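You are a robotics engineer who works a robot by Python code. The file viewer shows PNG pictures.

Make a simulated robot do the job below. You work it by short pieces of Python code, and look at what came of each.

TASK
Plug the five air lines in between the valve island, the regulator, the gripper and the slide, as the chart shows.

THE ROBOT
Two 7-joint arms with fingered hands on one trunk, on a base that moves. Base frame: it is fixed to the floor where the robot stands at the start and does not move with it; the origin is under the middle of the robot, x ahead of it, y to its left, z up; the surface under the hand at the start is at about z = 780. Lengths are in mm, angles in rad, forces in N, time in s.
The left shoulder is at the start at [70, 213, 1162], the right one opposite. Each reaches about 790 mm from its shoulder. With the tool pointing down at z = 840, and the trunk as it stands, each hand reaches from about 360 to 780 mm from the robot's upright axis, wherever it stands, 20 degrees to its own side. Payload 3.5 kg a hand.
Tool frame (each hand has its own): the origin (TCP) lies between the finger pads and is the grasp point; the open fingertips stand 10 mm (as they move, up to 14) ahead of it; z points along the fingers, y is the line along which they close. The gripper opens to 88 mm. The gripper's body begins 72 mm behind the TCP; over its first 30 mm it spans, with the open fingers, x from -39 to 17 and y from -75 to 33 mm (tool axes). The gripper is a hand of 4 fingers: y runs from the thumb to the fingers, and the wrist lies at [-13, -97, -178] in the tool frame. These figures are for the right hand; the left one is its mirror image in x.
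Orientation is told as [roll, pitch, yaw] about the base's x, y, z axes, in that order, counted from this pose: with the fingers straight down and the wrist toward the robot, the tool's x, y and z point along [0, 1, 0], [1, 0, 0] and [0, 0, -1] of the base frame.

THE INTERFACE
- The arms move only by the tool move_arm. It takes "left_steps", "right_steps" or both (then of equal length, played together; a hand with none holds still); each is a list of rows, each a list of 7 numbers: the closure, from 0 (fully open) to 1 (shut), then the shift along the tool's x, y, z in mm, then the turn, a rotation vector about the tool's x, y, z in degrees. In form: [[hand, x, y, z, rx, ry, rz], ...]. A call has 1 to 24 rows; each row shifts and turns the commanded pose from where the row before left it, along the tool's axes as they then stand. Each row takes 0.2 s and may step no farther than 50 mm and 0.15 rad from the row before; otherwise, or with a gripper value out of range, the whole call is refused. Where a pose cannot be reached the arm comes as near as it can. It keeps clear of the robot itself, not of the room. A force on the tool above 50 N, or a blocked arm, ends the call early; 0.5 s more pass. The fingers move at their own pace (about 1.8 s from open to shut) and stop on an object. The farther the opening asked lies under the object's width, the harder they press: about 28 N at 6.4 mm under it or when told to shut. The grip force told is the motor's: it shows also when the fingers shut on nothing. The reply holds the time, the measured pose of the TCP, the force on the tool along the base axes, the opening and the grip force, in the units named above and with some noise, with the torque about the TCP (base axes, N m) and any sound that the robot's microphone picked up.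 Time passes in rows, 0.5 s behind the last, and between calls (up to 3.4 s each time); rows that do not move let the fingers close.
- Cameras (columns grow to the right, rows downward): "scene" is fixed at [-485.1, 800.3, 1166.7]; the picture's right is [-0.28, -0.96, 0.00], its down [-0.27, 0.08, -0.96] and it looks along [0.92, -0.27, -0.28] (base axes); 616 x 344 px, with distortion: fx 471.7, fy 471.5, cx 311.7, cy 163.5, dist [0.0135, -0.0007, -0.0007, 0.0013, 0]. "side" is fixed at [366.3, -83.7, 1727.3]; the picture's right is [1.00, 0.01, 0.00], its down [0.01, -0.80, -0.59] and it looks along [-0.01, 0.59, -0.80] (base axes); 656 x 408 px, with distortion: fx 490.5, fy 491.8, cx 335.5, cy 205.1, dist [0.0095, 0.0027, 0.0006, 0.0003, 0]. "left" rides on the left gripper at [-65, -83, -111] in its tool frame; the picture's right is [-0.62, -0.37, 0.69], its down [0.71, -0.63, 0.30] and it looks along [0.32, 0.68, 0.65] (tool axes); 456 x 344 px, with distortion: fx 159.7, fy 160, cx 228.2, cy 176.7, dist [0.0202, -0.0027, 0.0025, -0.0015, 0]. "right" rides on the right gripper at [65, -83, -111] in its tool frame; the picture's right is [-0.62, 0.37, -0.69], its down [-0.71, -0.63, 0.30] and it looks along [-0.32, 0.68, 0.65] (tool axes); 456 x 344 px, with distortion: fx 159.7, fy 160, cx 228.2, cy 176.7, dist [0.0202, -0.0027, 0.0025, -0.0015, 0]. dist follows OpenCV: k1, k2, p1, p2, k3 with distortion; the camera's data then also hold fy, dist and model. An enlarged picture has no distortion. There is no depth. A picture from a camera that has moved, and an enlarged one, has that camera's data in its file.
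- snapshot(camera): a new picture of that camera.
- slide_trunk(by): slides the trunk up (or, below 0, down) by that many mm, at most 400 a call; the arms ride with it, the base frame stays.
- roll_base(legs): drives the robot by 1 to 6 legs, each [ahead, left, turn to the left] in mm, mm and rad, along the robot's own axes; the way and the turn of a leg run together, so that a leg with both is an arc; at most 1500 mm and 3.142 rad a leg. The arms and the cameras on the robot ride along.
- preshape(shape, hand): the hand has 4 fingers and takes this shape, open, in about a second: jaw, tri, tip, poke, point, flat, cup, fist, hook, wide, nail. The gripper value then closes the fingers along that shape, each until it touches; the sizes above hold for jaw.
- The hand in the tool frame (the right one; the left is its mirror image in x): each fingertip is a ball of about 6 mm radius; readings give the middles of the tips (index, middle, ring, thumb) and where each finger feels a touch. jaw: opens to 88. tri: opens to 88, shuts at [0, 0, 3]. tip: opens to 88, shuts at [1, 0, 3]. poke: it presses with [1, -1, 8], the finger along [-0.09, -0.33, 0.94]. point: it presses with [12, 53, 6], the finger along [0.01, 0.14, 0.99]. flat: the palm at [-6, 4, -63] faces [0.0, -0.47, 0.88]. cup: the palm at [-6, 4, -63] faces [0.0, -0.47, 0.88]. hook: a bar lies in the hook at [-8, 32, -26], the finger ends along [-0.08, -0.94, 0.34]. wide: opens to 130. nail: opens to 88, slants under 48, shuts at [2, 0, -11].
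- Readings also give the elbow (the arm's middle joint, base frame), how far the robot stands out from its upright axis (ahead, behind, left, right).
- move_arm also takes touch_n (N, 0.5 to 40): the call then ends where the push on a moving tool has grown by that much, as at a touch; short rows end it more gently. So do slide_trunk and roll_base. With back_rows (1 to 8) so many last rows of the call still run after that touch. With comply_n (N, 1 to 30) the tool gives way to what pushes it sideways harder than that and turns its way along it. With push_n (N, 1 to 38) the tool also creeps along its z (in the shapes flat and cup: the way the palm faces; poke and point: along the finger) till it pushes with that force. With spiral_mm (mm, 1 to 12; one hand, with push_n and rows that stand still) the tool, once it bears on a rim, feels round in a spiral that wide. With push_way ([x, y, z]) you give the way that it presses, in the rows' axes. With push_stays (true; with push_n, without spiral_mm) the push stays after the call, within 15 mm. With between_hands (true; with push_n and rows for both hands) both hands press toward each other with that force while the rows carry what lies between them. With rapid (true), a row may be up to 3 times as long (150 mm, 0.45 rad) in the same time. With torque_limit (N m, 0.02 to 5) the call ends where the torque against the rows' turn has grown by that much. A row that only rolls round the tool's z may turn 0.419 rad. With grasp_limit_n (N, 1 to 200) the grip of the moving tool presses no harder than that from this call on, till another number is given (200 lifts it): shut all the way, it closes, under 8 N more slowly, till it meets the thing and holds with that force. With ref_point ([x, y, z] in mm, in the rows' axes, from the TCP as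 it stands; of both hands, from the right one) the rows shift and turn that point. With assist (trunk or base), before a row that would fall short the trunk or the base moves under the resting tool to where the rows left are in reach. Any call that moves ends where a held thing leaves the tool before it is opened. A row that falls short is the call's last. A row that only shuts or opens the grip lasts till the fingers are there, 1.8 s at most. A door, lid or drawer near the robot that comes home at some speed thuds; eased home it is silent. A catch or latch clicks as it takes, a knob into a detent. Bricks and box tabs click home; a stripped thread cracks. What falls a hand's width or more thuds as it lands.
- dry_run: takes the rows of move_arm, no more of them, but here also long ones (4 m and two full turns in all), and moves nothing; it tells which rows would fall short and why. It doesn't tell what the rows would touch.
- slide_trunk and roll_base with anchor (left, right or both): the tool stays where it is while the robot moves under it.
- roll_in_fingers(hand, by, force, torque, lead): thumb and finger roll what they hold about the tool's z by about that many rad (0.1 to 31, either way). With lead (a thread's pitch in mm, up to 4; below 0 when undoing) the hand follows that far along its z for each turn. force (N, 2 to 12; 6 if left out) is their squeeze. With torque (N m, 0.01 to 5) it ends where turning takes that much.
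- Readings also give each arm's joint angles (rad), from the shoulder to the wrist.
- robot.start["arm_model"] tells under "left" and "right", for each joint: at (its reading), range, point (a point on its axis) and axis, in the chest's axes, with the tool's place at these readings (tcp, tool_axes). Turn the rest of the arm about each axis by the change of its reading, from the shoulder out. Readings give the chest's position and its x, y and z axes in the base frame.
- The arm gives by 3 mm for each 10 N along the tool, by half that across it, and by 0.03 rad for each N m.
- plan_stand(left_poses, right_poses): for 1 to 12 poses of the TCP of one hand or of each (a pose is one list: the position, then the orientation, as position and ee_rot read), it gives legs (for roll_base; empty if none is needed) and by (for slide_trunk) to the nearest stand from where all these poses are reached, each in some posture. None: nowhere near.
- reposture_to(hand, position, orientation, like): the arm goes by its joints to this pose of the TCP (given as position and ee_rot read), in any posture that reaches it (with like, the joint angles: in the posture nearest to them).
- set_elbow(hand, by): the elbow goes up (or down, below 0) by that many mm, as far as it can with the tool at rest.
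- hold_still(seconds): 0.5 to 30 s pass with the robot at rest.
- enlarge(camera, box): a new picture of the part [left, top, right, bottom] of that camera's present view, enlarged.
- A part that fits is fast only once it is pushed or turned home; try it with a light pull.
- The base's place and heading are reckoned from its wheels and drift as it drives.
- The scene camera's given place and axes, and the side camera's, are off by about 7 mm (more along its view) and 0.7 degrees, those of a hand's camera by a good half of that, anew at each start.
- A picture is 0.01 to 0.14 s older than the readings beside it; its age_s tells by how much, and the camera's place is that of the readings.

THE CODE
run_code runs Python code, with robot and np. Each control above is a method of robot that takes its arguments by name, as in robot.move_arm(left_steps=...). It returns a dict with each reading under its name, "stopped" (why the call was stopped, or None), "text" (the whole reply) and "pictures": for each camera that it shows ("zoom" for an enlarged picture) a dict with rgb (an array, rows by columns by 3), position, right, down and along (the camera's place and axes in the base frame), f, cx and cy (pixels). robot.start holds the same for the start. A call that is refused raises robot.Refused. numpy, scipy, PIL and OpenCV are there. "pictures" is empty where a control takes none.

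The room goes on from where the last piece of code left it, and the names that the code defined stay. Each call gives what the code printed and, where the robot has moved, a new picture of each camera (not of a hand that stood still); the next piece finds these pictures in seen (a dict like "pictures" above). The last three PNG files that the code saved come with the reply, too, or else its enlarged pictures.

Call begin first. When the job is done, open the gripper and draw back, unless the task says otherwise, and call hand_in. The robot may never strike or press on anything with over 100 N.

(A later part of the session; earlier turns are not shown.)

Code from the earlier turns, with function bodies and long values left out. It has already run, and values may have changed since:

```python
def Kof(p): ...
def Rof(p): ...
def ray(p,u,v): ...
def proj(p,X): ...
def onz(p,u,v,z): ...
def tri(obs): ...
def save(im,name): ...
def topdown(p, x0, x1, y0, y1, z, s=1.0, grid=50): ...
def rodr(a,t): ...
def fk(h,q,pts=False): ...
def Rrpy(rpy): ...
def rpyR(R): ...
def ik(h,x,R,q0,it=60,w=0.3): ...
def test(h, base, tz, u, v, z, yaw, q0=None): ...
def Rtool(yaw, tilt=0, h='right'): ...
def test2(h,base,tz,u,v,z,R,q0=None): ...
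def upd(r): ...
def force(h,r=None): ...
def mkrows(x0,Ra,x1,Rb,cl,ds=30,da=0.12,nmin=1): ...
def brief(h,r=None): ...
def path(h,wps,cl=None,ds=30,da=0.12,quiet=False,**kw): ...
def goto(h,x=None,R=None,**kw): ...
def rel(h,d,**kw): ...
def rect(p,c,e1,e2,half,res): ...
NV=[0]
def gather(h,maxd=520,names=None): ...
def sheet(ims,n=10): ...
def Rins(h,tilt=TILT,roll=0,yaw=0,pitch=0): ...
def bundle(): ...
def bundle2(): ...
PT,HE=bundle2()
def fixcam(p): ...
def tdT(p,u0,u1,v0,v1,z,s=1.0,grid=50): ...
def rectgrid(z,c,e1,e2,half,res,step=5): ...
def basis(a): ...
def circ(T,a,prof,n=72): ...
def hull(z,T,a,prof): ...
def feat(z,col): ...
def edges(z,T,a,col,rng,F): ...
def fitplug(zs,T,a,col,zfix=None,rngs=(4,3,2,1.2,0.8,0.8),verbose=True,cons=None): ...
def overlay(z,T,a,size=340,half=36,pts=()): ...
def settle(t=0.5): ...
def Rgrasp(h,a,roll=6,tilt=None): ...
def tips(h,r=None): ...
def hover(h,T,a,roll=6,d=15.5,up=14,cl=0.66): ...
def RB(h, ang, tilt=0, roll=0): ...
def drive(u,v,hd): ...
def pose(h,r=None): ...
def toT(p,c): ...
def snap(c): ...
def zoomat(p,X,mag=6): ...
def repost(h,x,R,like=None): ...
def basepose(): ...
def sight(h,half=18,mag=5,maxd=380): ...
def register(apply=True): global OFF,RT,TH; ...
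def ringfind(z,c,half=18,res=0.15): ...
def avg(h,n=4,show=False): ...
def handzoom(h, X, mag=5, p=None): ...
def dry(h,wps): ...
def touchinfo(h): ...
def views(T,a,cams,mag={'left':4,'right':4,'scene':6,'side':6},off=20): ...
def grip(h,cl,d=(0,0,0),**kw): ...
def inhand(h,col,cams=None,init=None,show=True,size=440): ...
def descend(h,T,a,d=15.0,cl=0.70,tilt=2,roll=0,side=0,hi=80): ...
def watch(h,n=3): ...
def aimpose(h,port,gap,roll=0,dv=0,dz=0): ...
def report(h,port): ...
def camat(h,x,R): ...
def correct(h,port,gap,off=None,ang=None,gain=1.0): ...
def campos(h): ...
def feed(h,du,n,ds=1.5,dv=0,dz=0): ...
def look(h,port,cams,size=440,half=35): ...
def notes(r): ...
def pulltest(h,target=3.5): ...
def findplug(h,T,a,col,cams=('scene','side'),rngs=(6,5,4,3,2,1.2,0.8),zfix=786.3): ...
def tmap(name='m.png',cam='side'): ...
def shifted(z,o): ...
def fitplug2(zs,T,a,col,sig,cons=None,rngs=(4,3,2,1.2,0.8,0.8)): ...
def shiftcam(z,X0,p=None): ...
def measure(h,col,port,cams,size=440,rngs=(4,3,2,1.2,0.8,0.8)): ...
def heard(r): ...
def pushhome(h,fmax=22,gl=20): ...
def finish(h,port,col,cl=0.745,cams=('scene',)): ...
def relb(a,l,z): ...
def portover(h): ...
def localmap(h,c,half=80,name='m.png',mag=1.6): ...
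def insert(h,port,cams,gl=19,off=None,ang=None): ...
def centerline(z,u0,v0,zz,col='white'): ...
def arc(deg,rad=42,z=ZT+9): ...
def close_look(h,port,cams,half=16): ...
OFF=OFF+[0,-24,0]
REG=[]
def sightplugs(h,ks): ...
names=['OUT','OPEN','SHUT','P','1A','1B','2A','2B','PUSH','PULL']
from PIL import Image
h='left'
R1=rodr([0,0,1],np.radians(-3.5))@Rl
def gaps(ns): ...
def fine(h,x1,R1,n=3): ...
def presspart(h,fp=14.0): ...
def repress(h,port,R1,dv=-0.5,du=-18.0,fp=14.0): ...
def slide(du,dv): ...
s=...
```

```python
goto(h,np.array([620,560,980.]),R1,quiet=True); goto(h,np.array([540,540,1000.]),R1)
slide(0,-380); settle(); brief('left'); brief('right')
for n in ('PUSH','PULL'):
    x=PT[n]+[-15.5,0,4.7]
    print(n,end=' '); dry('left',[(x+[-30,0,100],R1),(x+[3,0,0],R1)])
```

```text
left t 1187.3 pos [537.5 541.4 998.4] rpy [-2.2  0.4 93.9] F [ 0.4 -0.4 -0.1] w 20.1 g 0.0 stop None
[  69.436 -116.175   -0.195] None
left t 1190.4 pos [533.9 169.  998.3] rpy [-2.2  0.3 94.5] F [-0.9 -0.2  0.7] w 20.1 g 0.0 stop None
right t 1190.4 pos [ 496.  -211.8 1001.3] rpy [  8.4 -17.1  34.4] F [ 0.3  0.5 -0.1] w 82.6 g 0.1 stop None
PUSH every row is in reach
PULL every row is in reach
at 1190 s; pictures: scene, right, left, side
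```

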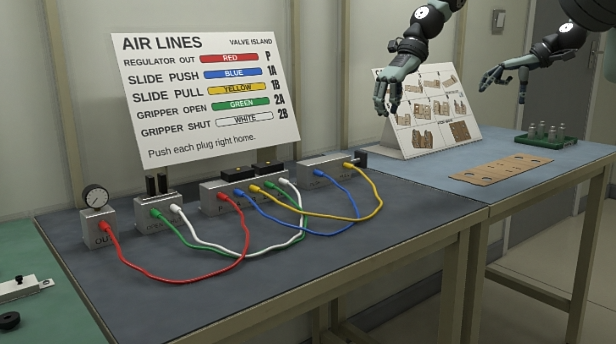

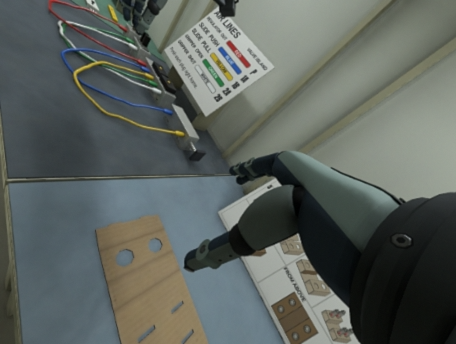

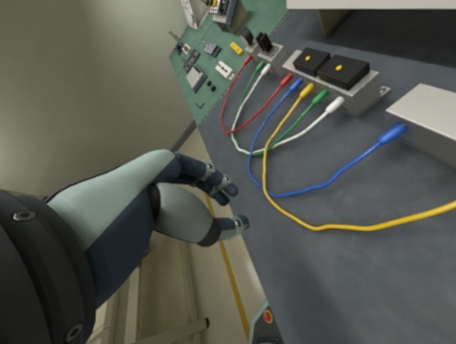

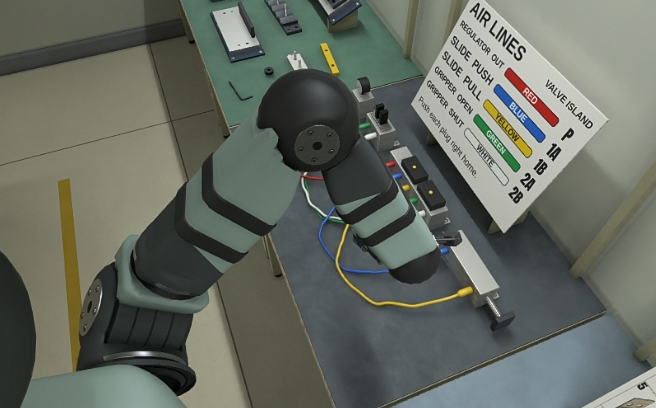

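```python
REG.clear(); VIS=[]
for x,ks in (([620,160,915.],['PUSH','2B','2A']),([630,60,915.],['PULL','PUSH'])):
    goto(h,np.array(x),R1,quiet=True); settle(); NV[0]+=1
    sightplugs(h,ks)
save(np.hstack(VIS),'a.png')
register(apply=False)
```

```text
[('PUSH', [0.0, 0.0, -0.1]), ('2B', [0.0, 0.0, -0.1]), ('2A', [-3.7, 13.1, -0.7])]
[('PULL', [0.0, 0.0, -0.1]), ('PUSH', [0.0, 0.0, -0.1])]
reg mrad,du,dv,dz [-1.88  0.33  0.42 -0.14] sd [2.6  0.62 0.44 0.43] cost 85.5 5
at 1195 s; pictures: scene, left, side, a.png
```

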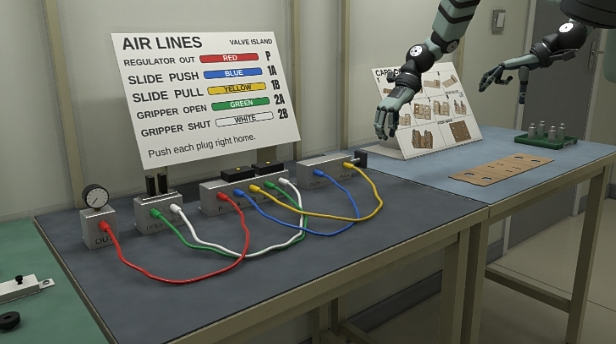

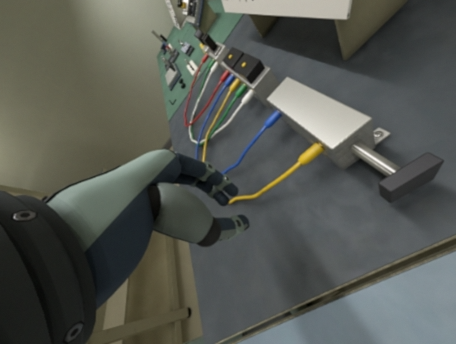

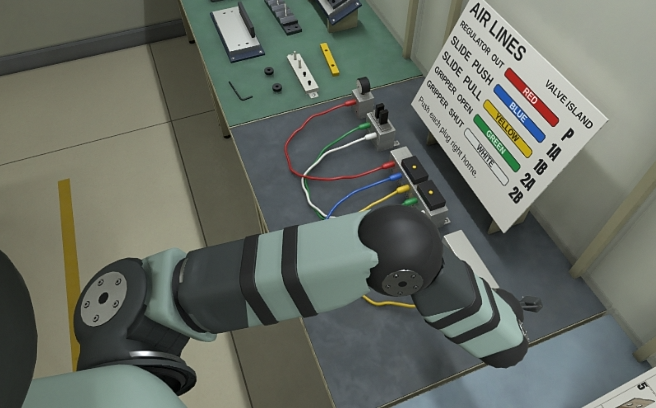

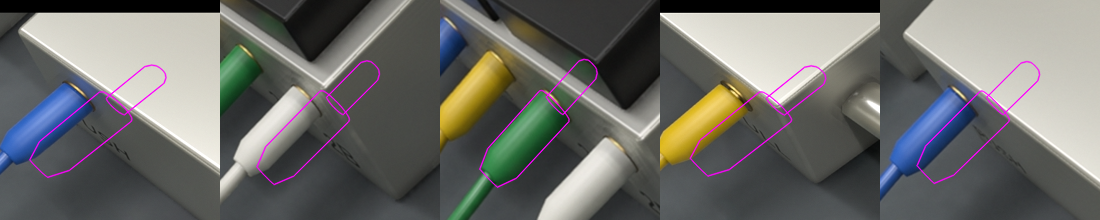

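```python
OFF=OFF+np.array([3.7,-13.1,0])
REG.clear(); VIS=[]
for x,ks in (([630,50,915.],['PULL','PUSH']),([620,160,915.],['PUSH','2B','2A'])):
    goto(h,np.array(x),R1,quiet=True); settle(); NV[0]+=1
    sightplugs(h,ks)
save(np.hstack(VIS),'a.png')
register(apply=False)
```

```text
[('PULL', [-2.0, -0.7, 0.2]), ('PUSH', [-0.8, 0.2, -0.7])]
[('PUSH', [0.6, 1.4, -0.2]), ('2B', [1.2, 2.7, -0.3]), ('2A', [1.2, 3.6, -0.4])]
reg mrad,du,dv,dz [ 7.82 -0.42  0.31 -0.31] sd [2.93 0.94 0.38 0.51] cost 6.7 5
at 1198 s; pictures: scene, left, side, a.png
```

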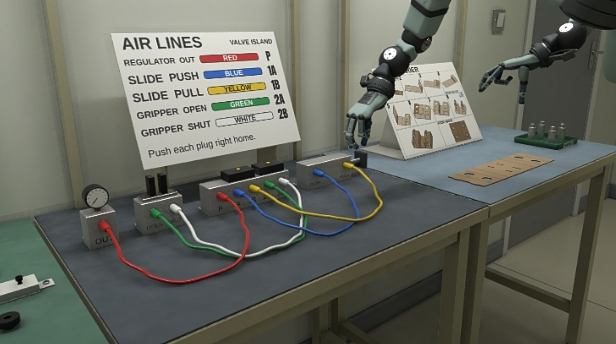

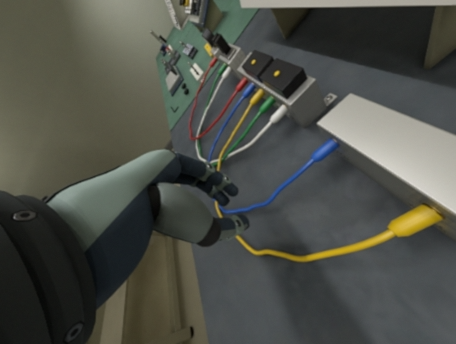

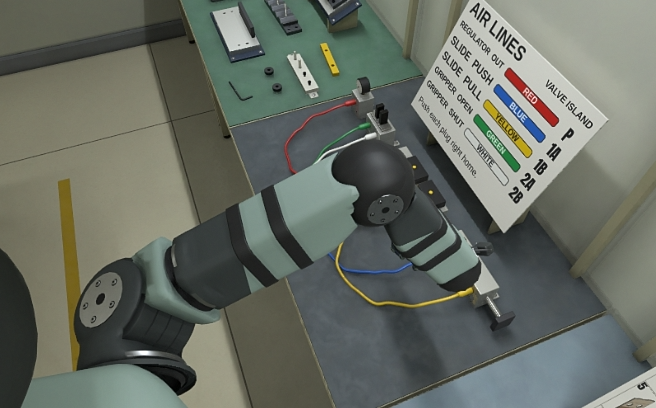

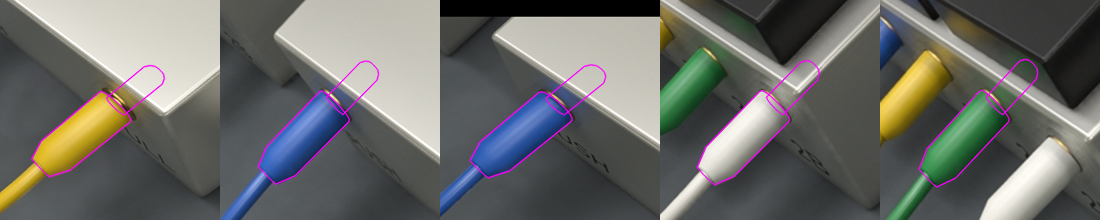

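```python
register(apply=True)
s=repress(h,'PUSH',R1,du=-17.5); print(s)
if s=='ok':
    s=repress(h,'PULL',R1,du=-18.0); print(s)
```

```text
reg mrad,du,dv,dz [ 7.82 -0.42  0.31 -0.31] sd [2.93 0.94 0.38 0.51] cost 6.7 5
at [720.1 192.9 828.4] [0.5 0.6 0.4] []
left t 1210.0 pos [718.4 193.9 829.2] rpy [-1.7  0.7 94.4] F [-2.   1.2  1.3] w 8.1 g 19.6 stop None
    ['left_touch: [[-8.8, 5.6, 4.3], [7.5, 7.4, 4.4], -, [-0.9, -7.2, 3.1]]']
[[-8.8, 9.3, 4.2], [7.8, 10.7, 3.1], [21.0, -5.8, -51.3], [-0.2, -9.9, 1.8]] ['left_touch: [[-8.8, 5.6, 4.3], [7.5, 7.4, 4.4], -, [-0.9, -7.2, 3.1]]']
gripped [-1.3  1.1  1.7]
pushed 8 [-15.1   2.3   2.4] [723.4 194.1 828.9] 7.5 ['left_touch: [[-6.8, 5.5, 3.9], [8.5, 6.0, 3.4], -, [2.1, -7.2, 3.6]]']
eased [-1.3  1.3  1.4]
left t 1226.2 pos [720.8 193.2 829.5] rpy [-2.2  0.8 94.1] F [-0.7  1.1  0. ] w 21.7 g 0.0 stop None
[[-8.0, 16.1, 2.5], [7.4, 15.7, 3.1], [21.2, -5.6, -46.8], [0.5, -17.0, 2.1]] []
[]
left t 1228.9 pos [704.8 193.2 892. ] rpy [-2.3  0.8 94.1] F [-0.4  0.2  0.4] w 21.7 g 0.0 stop None
[]
ok
at [719.7  93.7 828.2] [-0.3  0.1 -0.1] []
left t 1241.9 pos [719.3  93.5 828. ] rpy [-2.1  1.  94.7] F [-0.8 -0.6 -0.1] w 8.3 g 19.2 stop None
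    ['left_touch: [[-7.7, 5.6, 2.4], [6.4, 7.3, 2.3], -, [-0.3, -6.5, 2.4]]']
[[-8.1, 8.4, 3.5], [6.6, 9.5, 2.7], [20.2, -6.4, -50.8], [-0.6, -11.5, 2.0]] ['left_touch: [[-7.7, 5.6, 2.4], [6.4, 7.3, 2.3], -, [-0.3, -6.5, 2.4]]']
gripped [-0.7 -0.7 -0.4]
pushed 8 [-15.2   1.1   1.7] [721.6  94.9 827. ] 7.8 ['left_touch: [[-7.6, 4.9, 3.1], [7.5, 6.7, 1.9], -, [0.9, -7.1, 1.8]]']
eased [-2.   0.9 -0.7]
left t 1256.8 pos [723.4  94.1 829. ] rpy [-2.5  0.8 94.5] F [-0.1  0.   0.1] w 20.1 g 0.0 stop None
[[-6.9, 16.3, 3.7], [6.4, 15.7, 3.1], [20.9, -6.0, -47.7], [-0.1, -17.3, 1.9]] []
[]
left t 1259.6 pos [707.1  94.9 890. ] rpy [-2.5  0.8 94.5] F [-0.3 -0.4 -0.7] w 20.1 g 0.0 stop None
[]
ok
at 1261 s; pictures: scene, left, side
```

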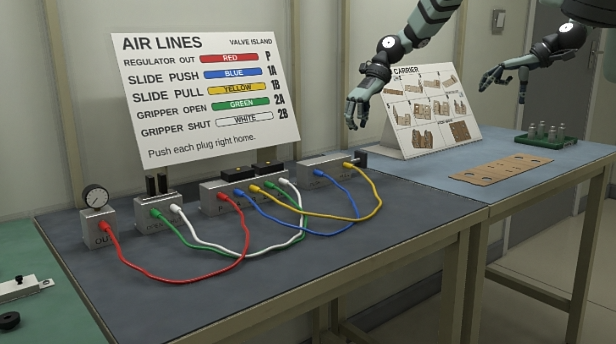

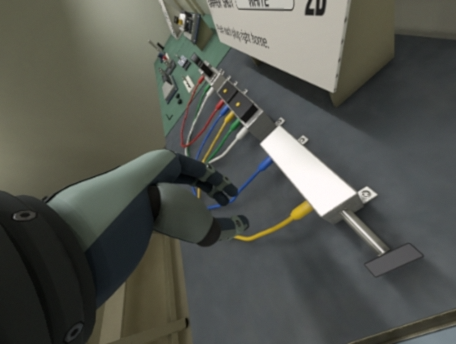

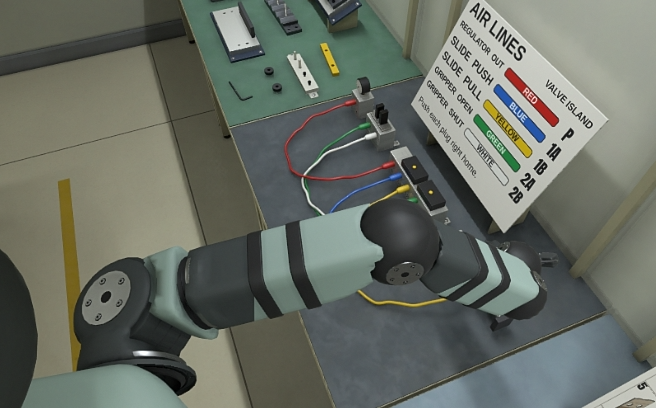

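```python
goto(h,np.array([620,130,975.]),R1,quiet=True); goto(h,np.array([450,170,1000.]),R1,cl=0.0)
slide(-60,200); robot.hold_still(seconds=5); settle(); brief('left'); brief('right')
gaps(names)
z=robot.enlarge(camera='scene',box=[70,20,400,290]); Image.fromarray(z['pictures']['zoom']['rgb']).save('b.png')
z=robot.enlarge(camera='scene',box=[190,160,310,230]); Image.fromarray(z['pictures']['zoom']['rgb']).save('c.png')
```

```text
left t 1264.3 pos [ 450.8  169.1 1000.1] rpy [-2.1  1.  93.7] F [0.4 0.  0.9] w 81.7 g 0.0 stop None
[16.121 63.996 -0.185] None
left t 1272.1 pos [390.4 368.2 999.3] rpy [-2.   1.  94.1] F [-0.7 -0.2  0. ] w 81.7 g 0.1 stop None
right t 1272.1 pos [ 444.6  -26.  1000.4] rpy [  8.3 -17.   35.1] F [-0.3 -0.3 -0.3] w 82.6 g 0.1 stop None
at 1288 s; pictures: scene, right, left, side, a.png, b.png, c.png
```

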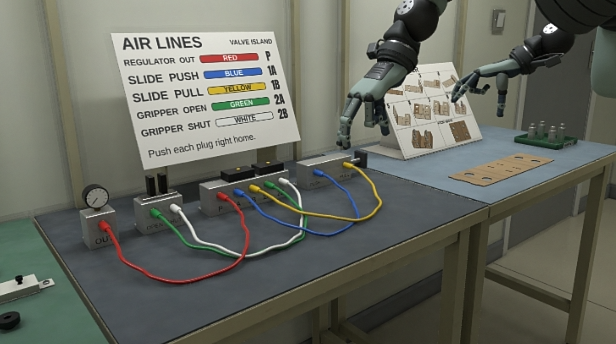

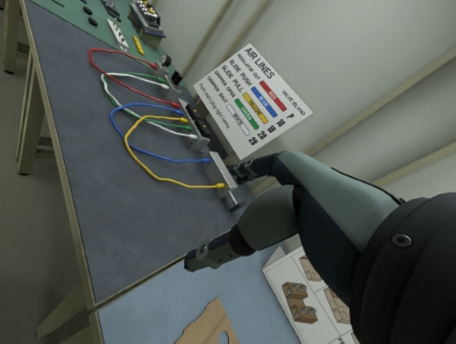

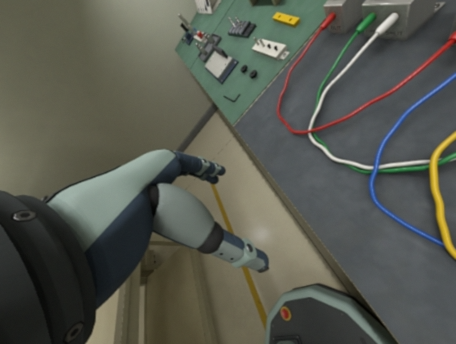

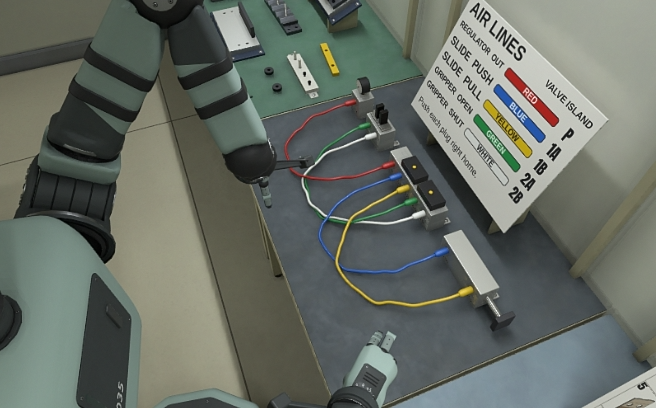

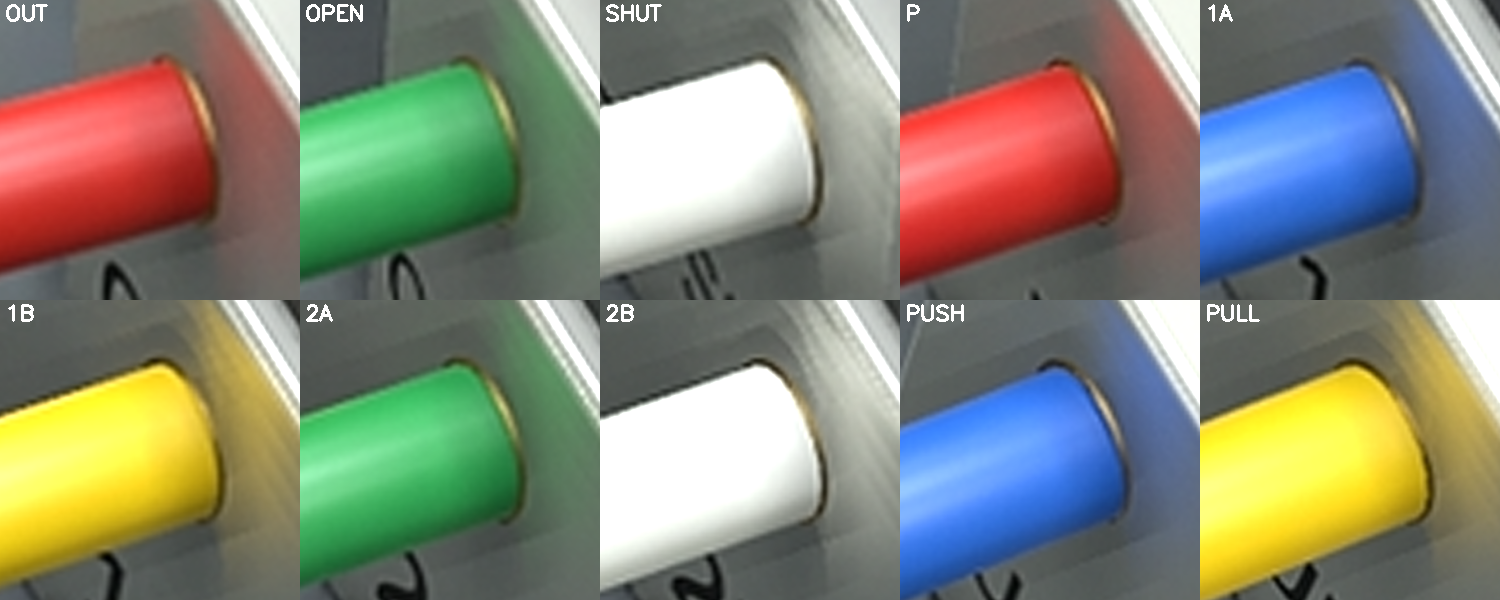

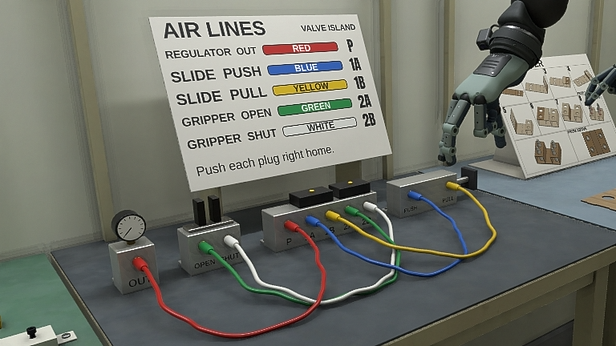

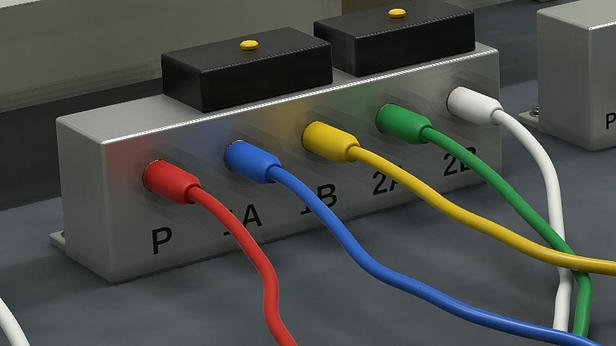

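Request:
hand_in()

```text
Handed in.
```

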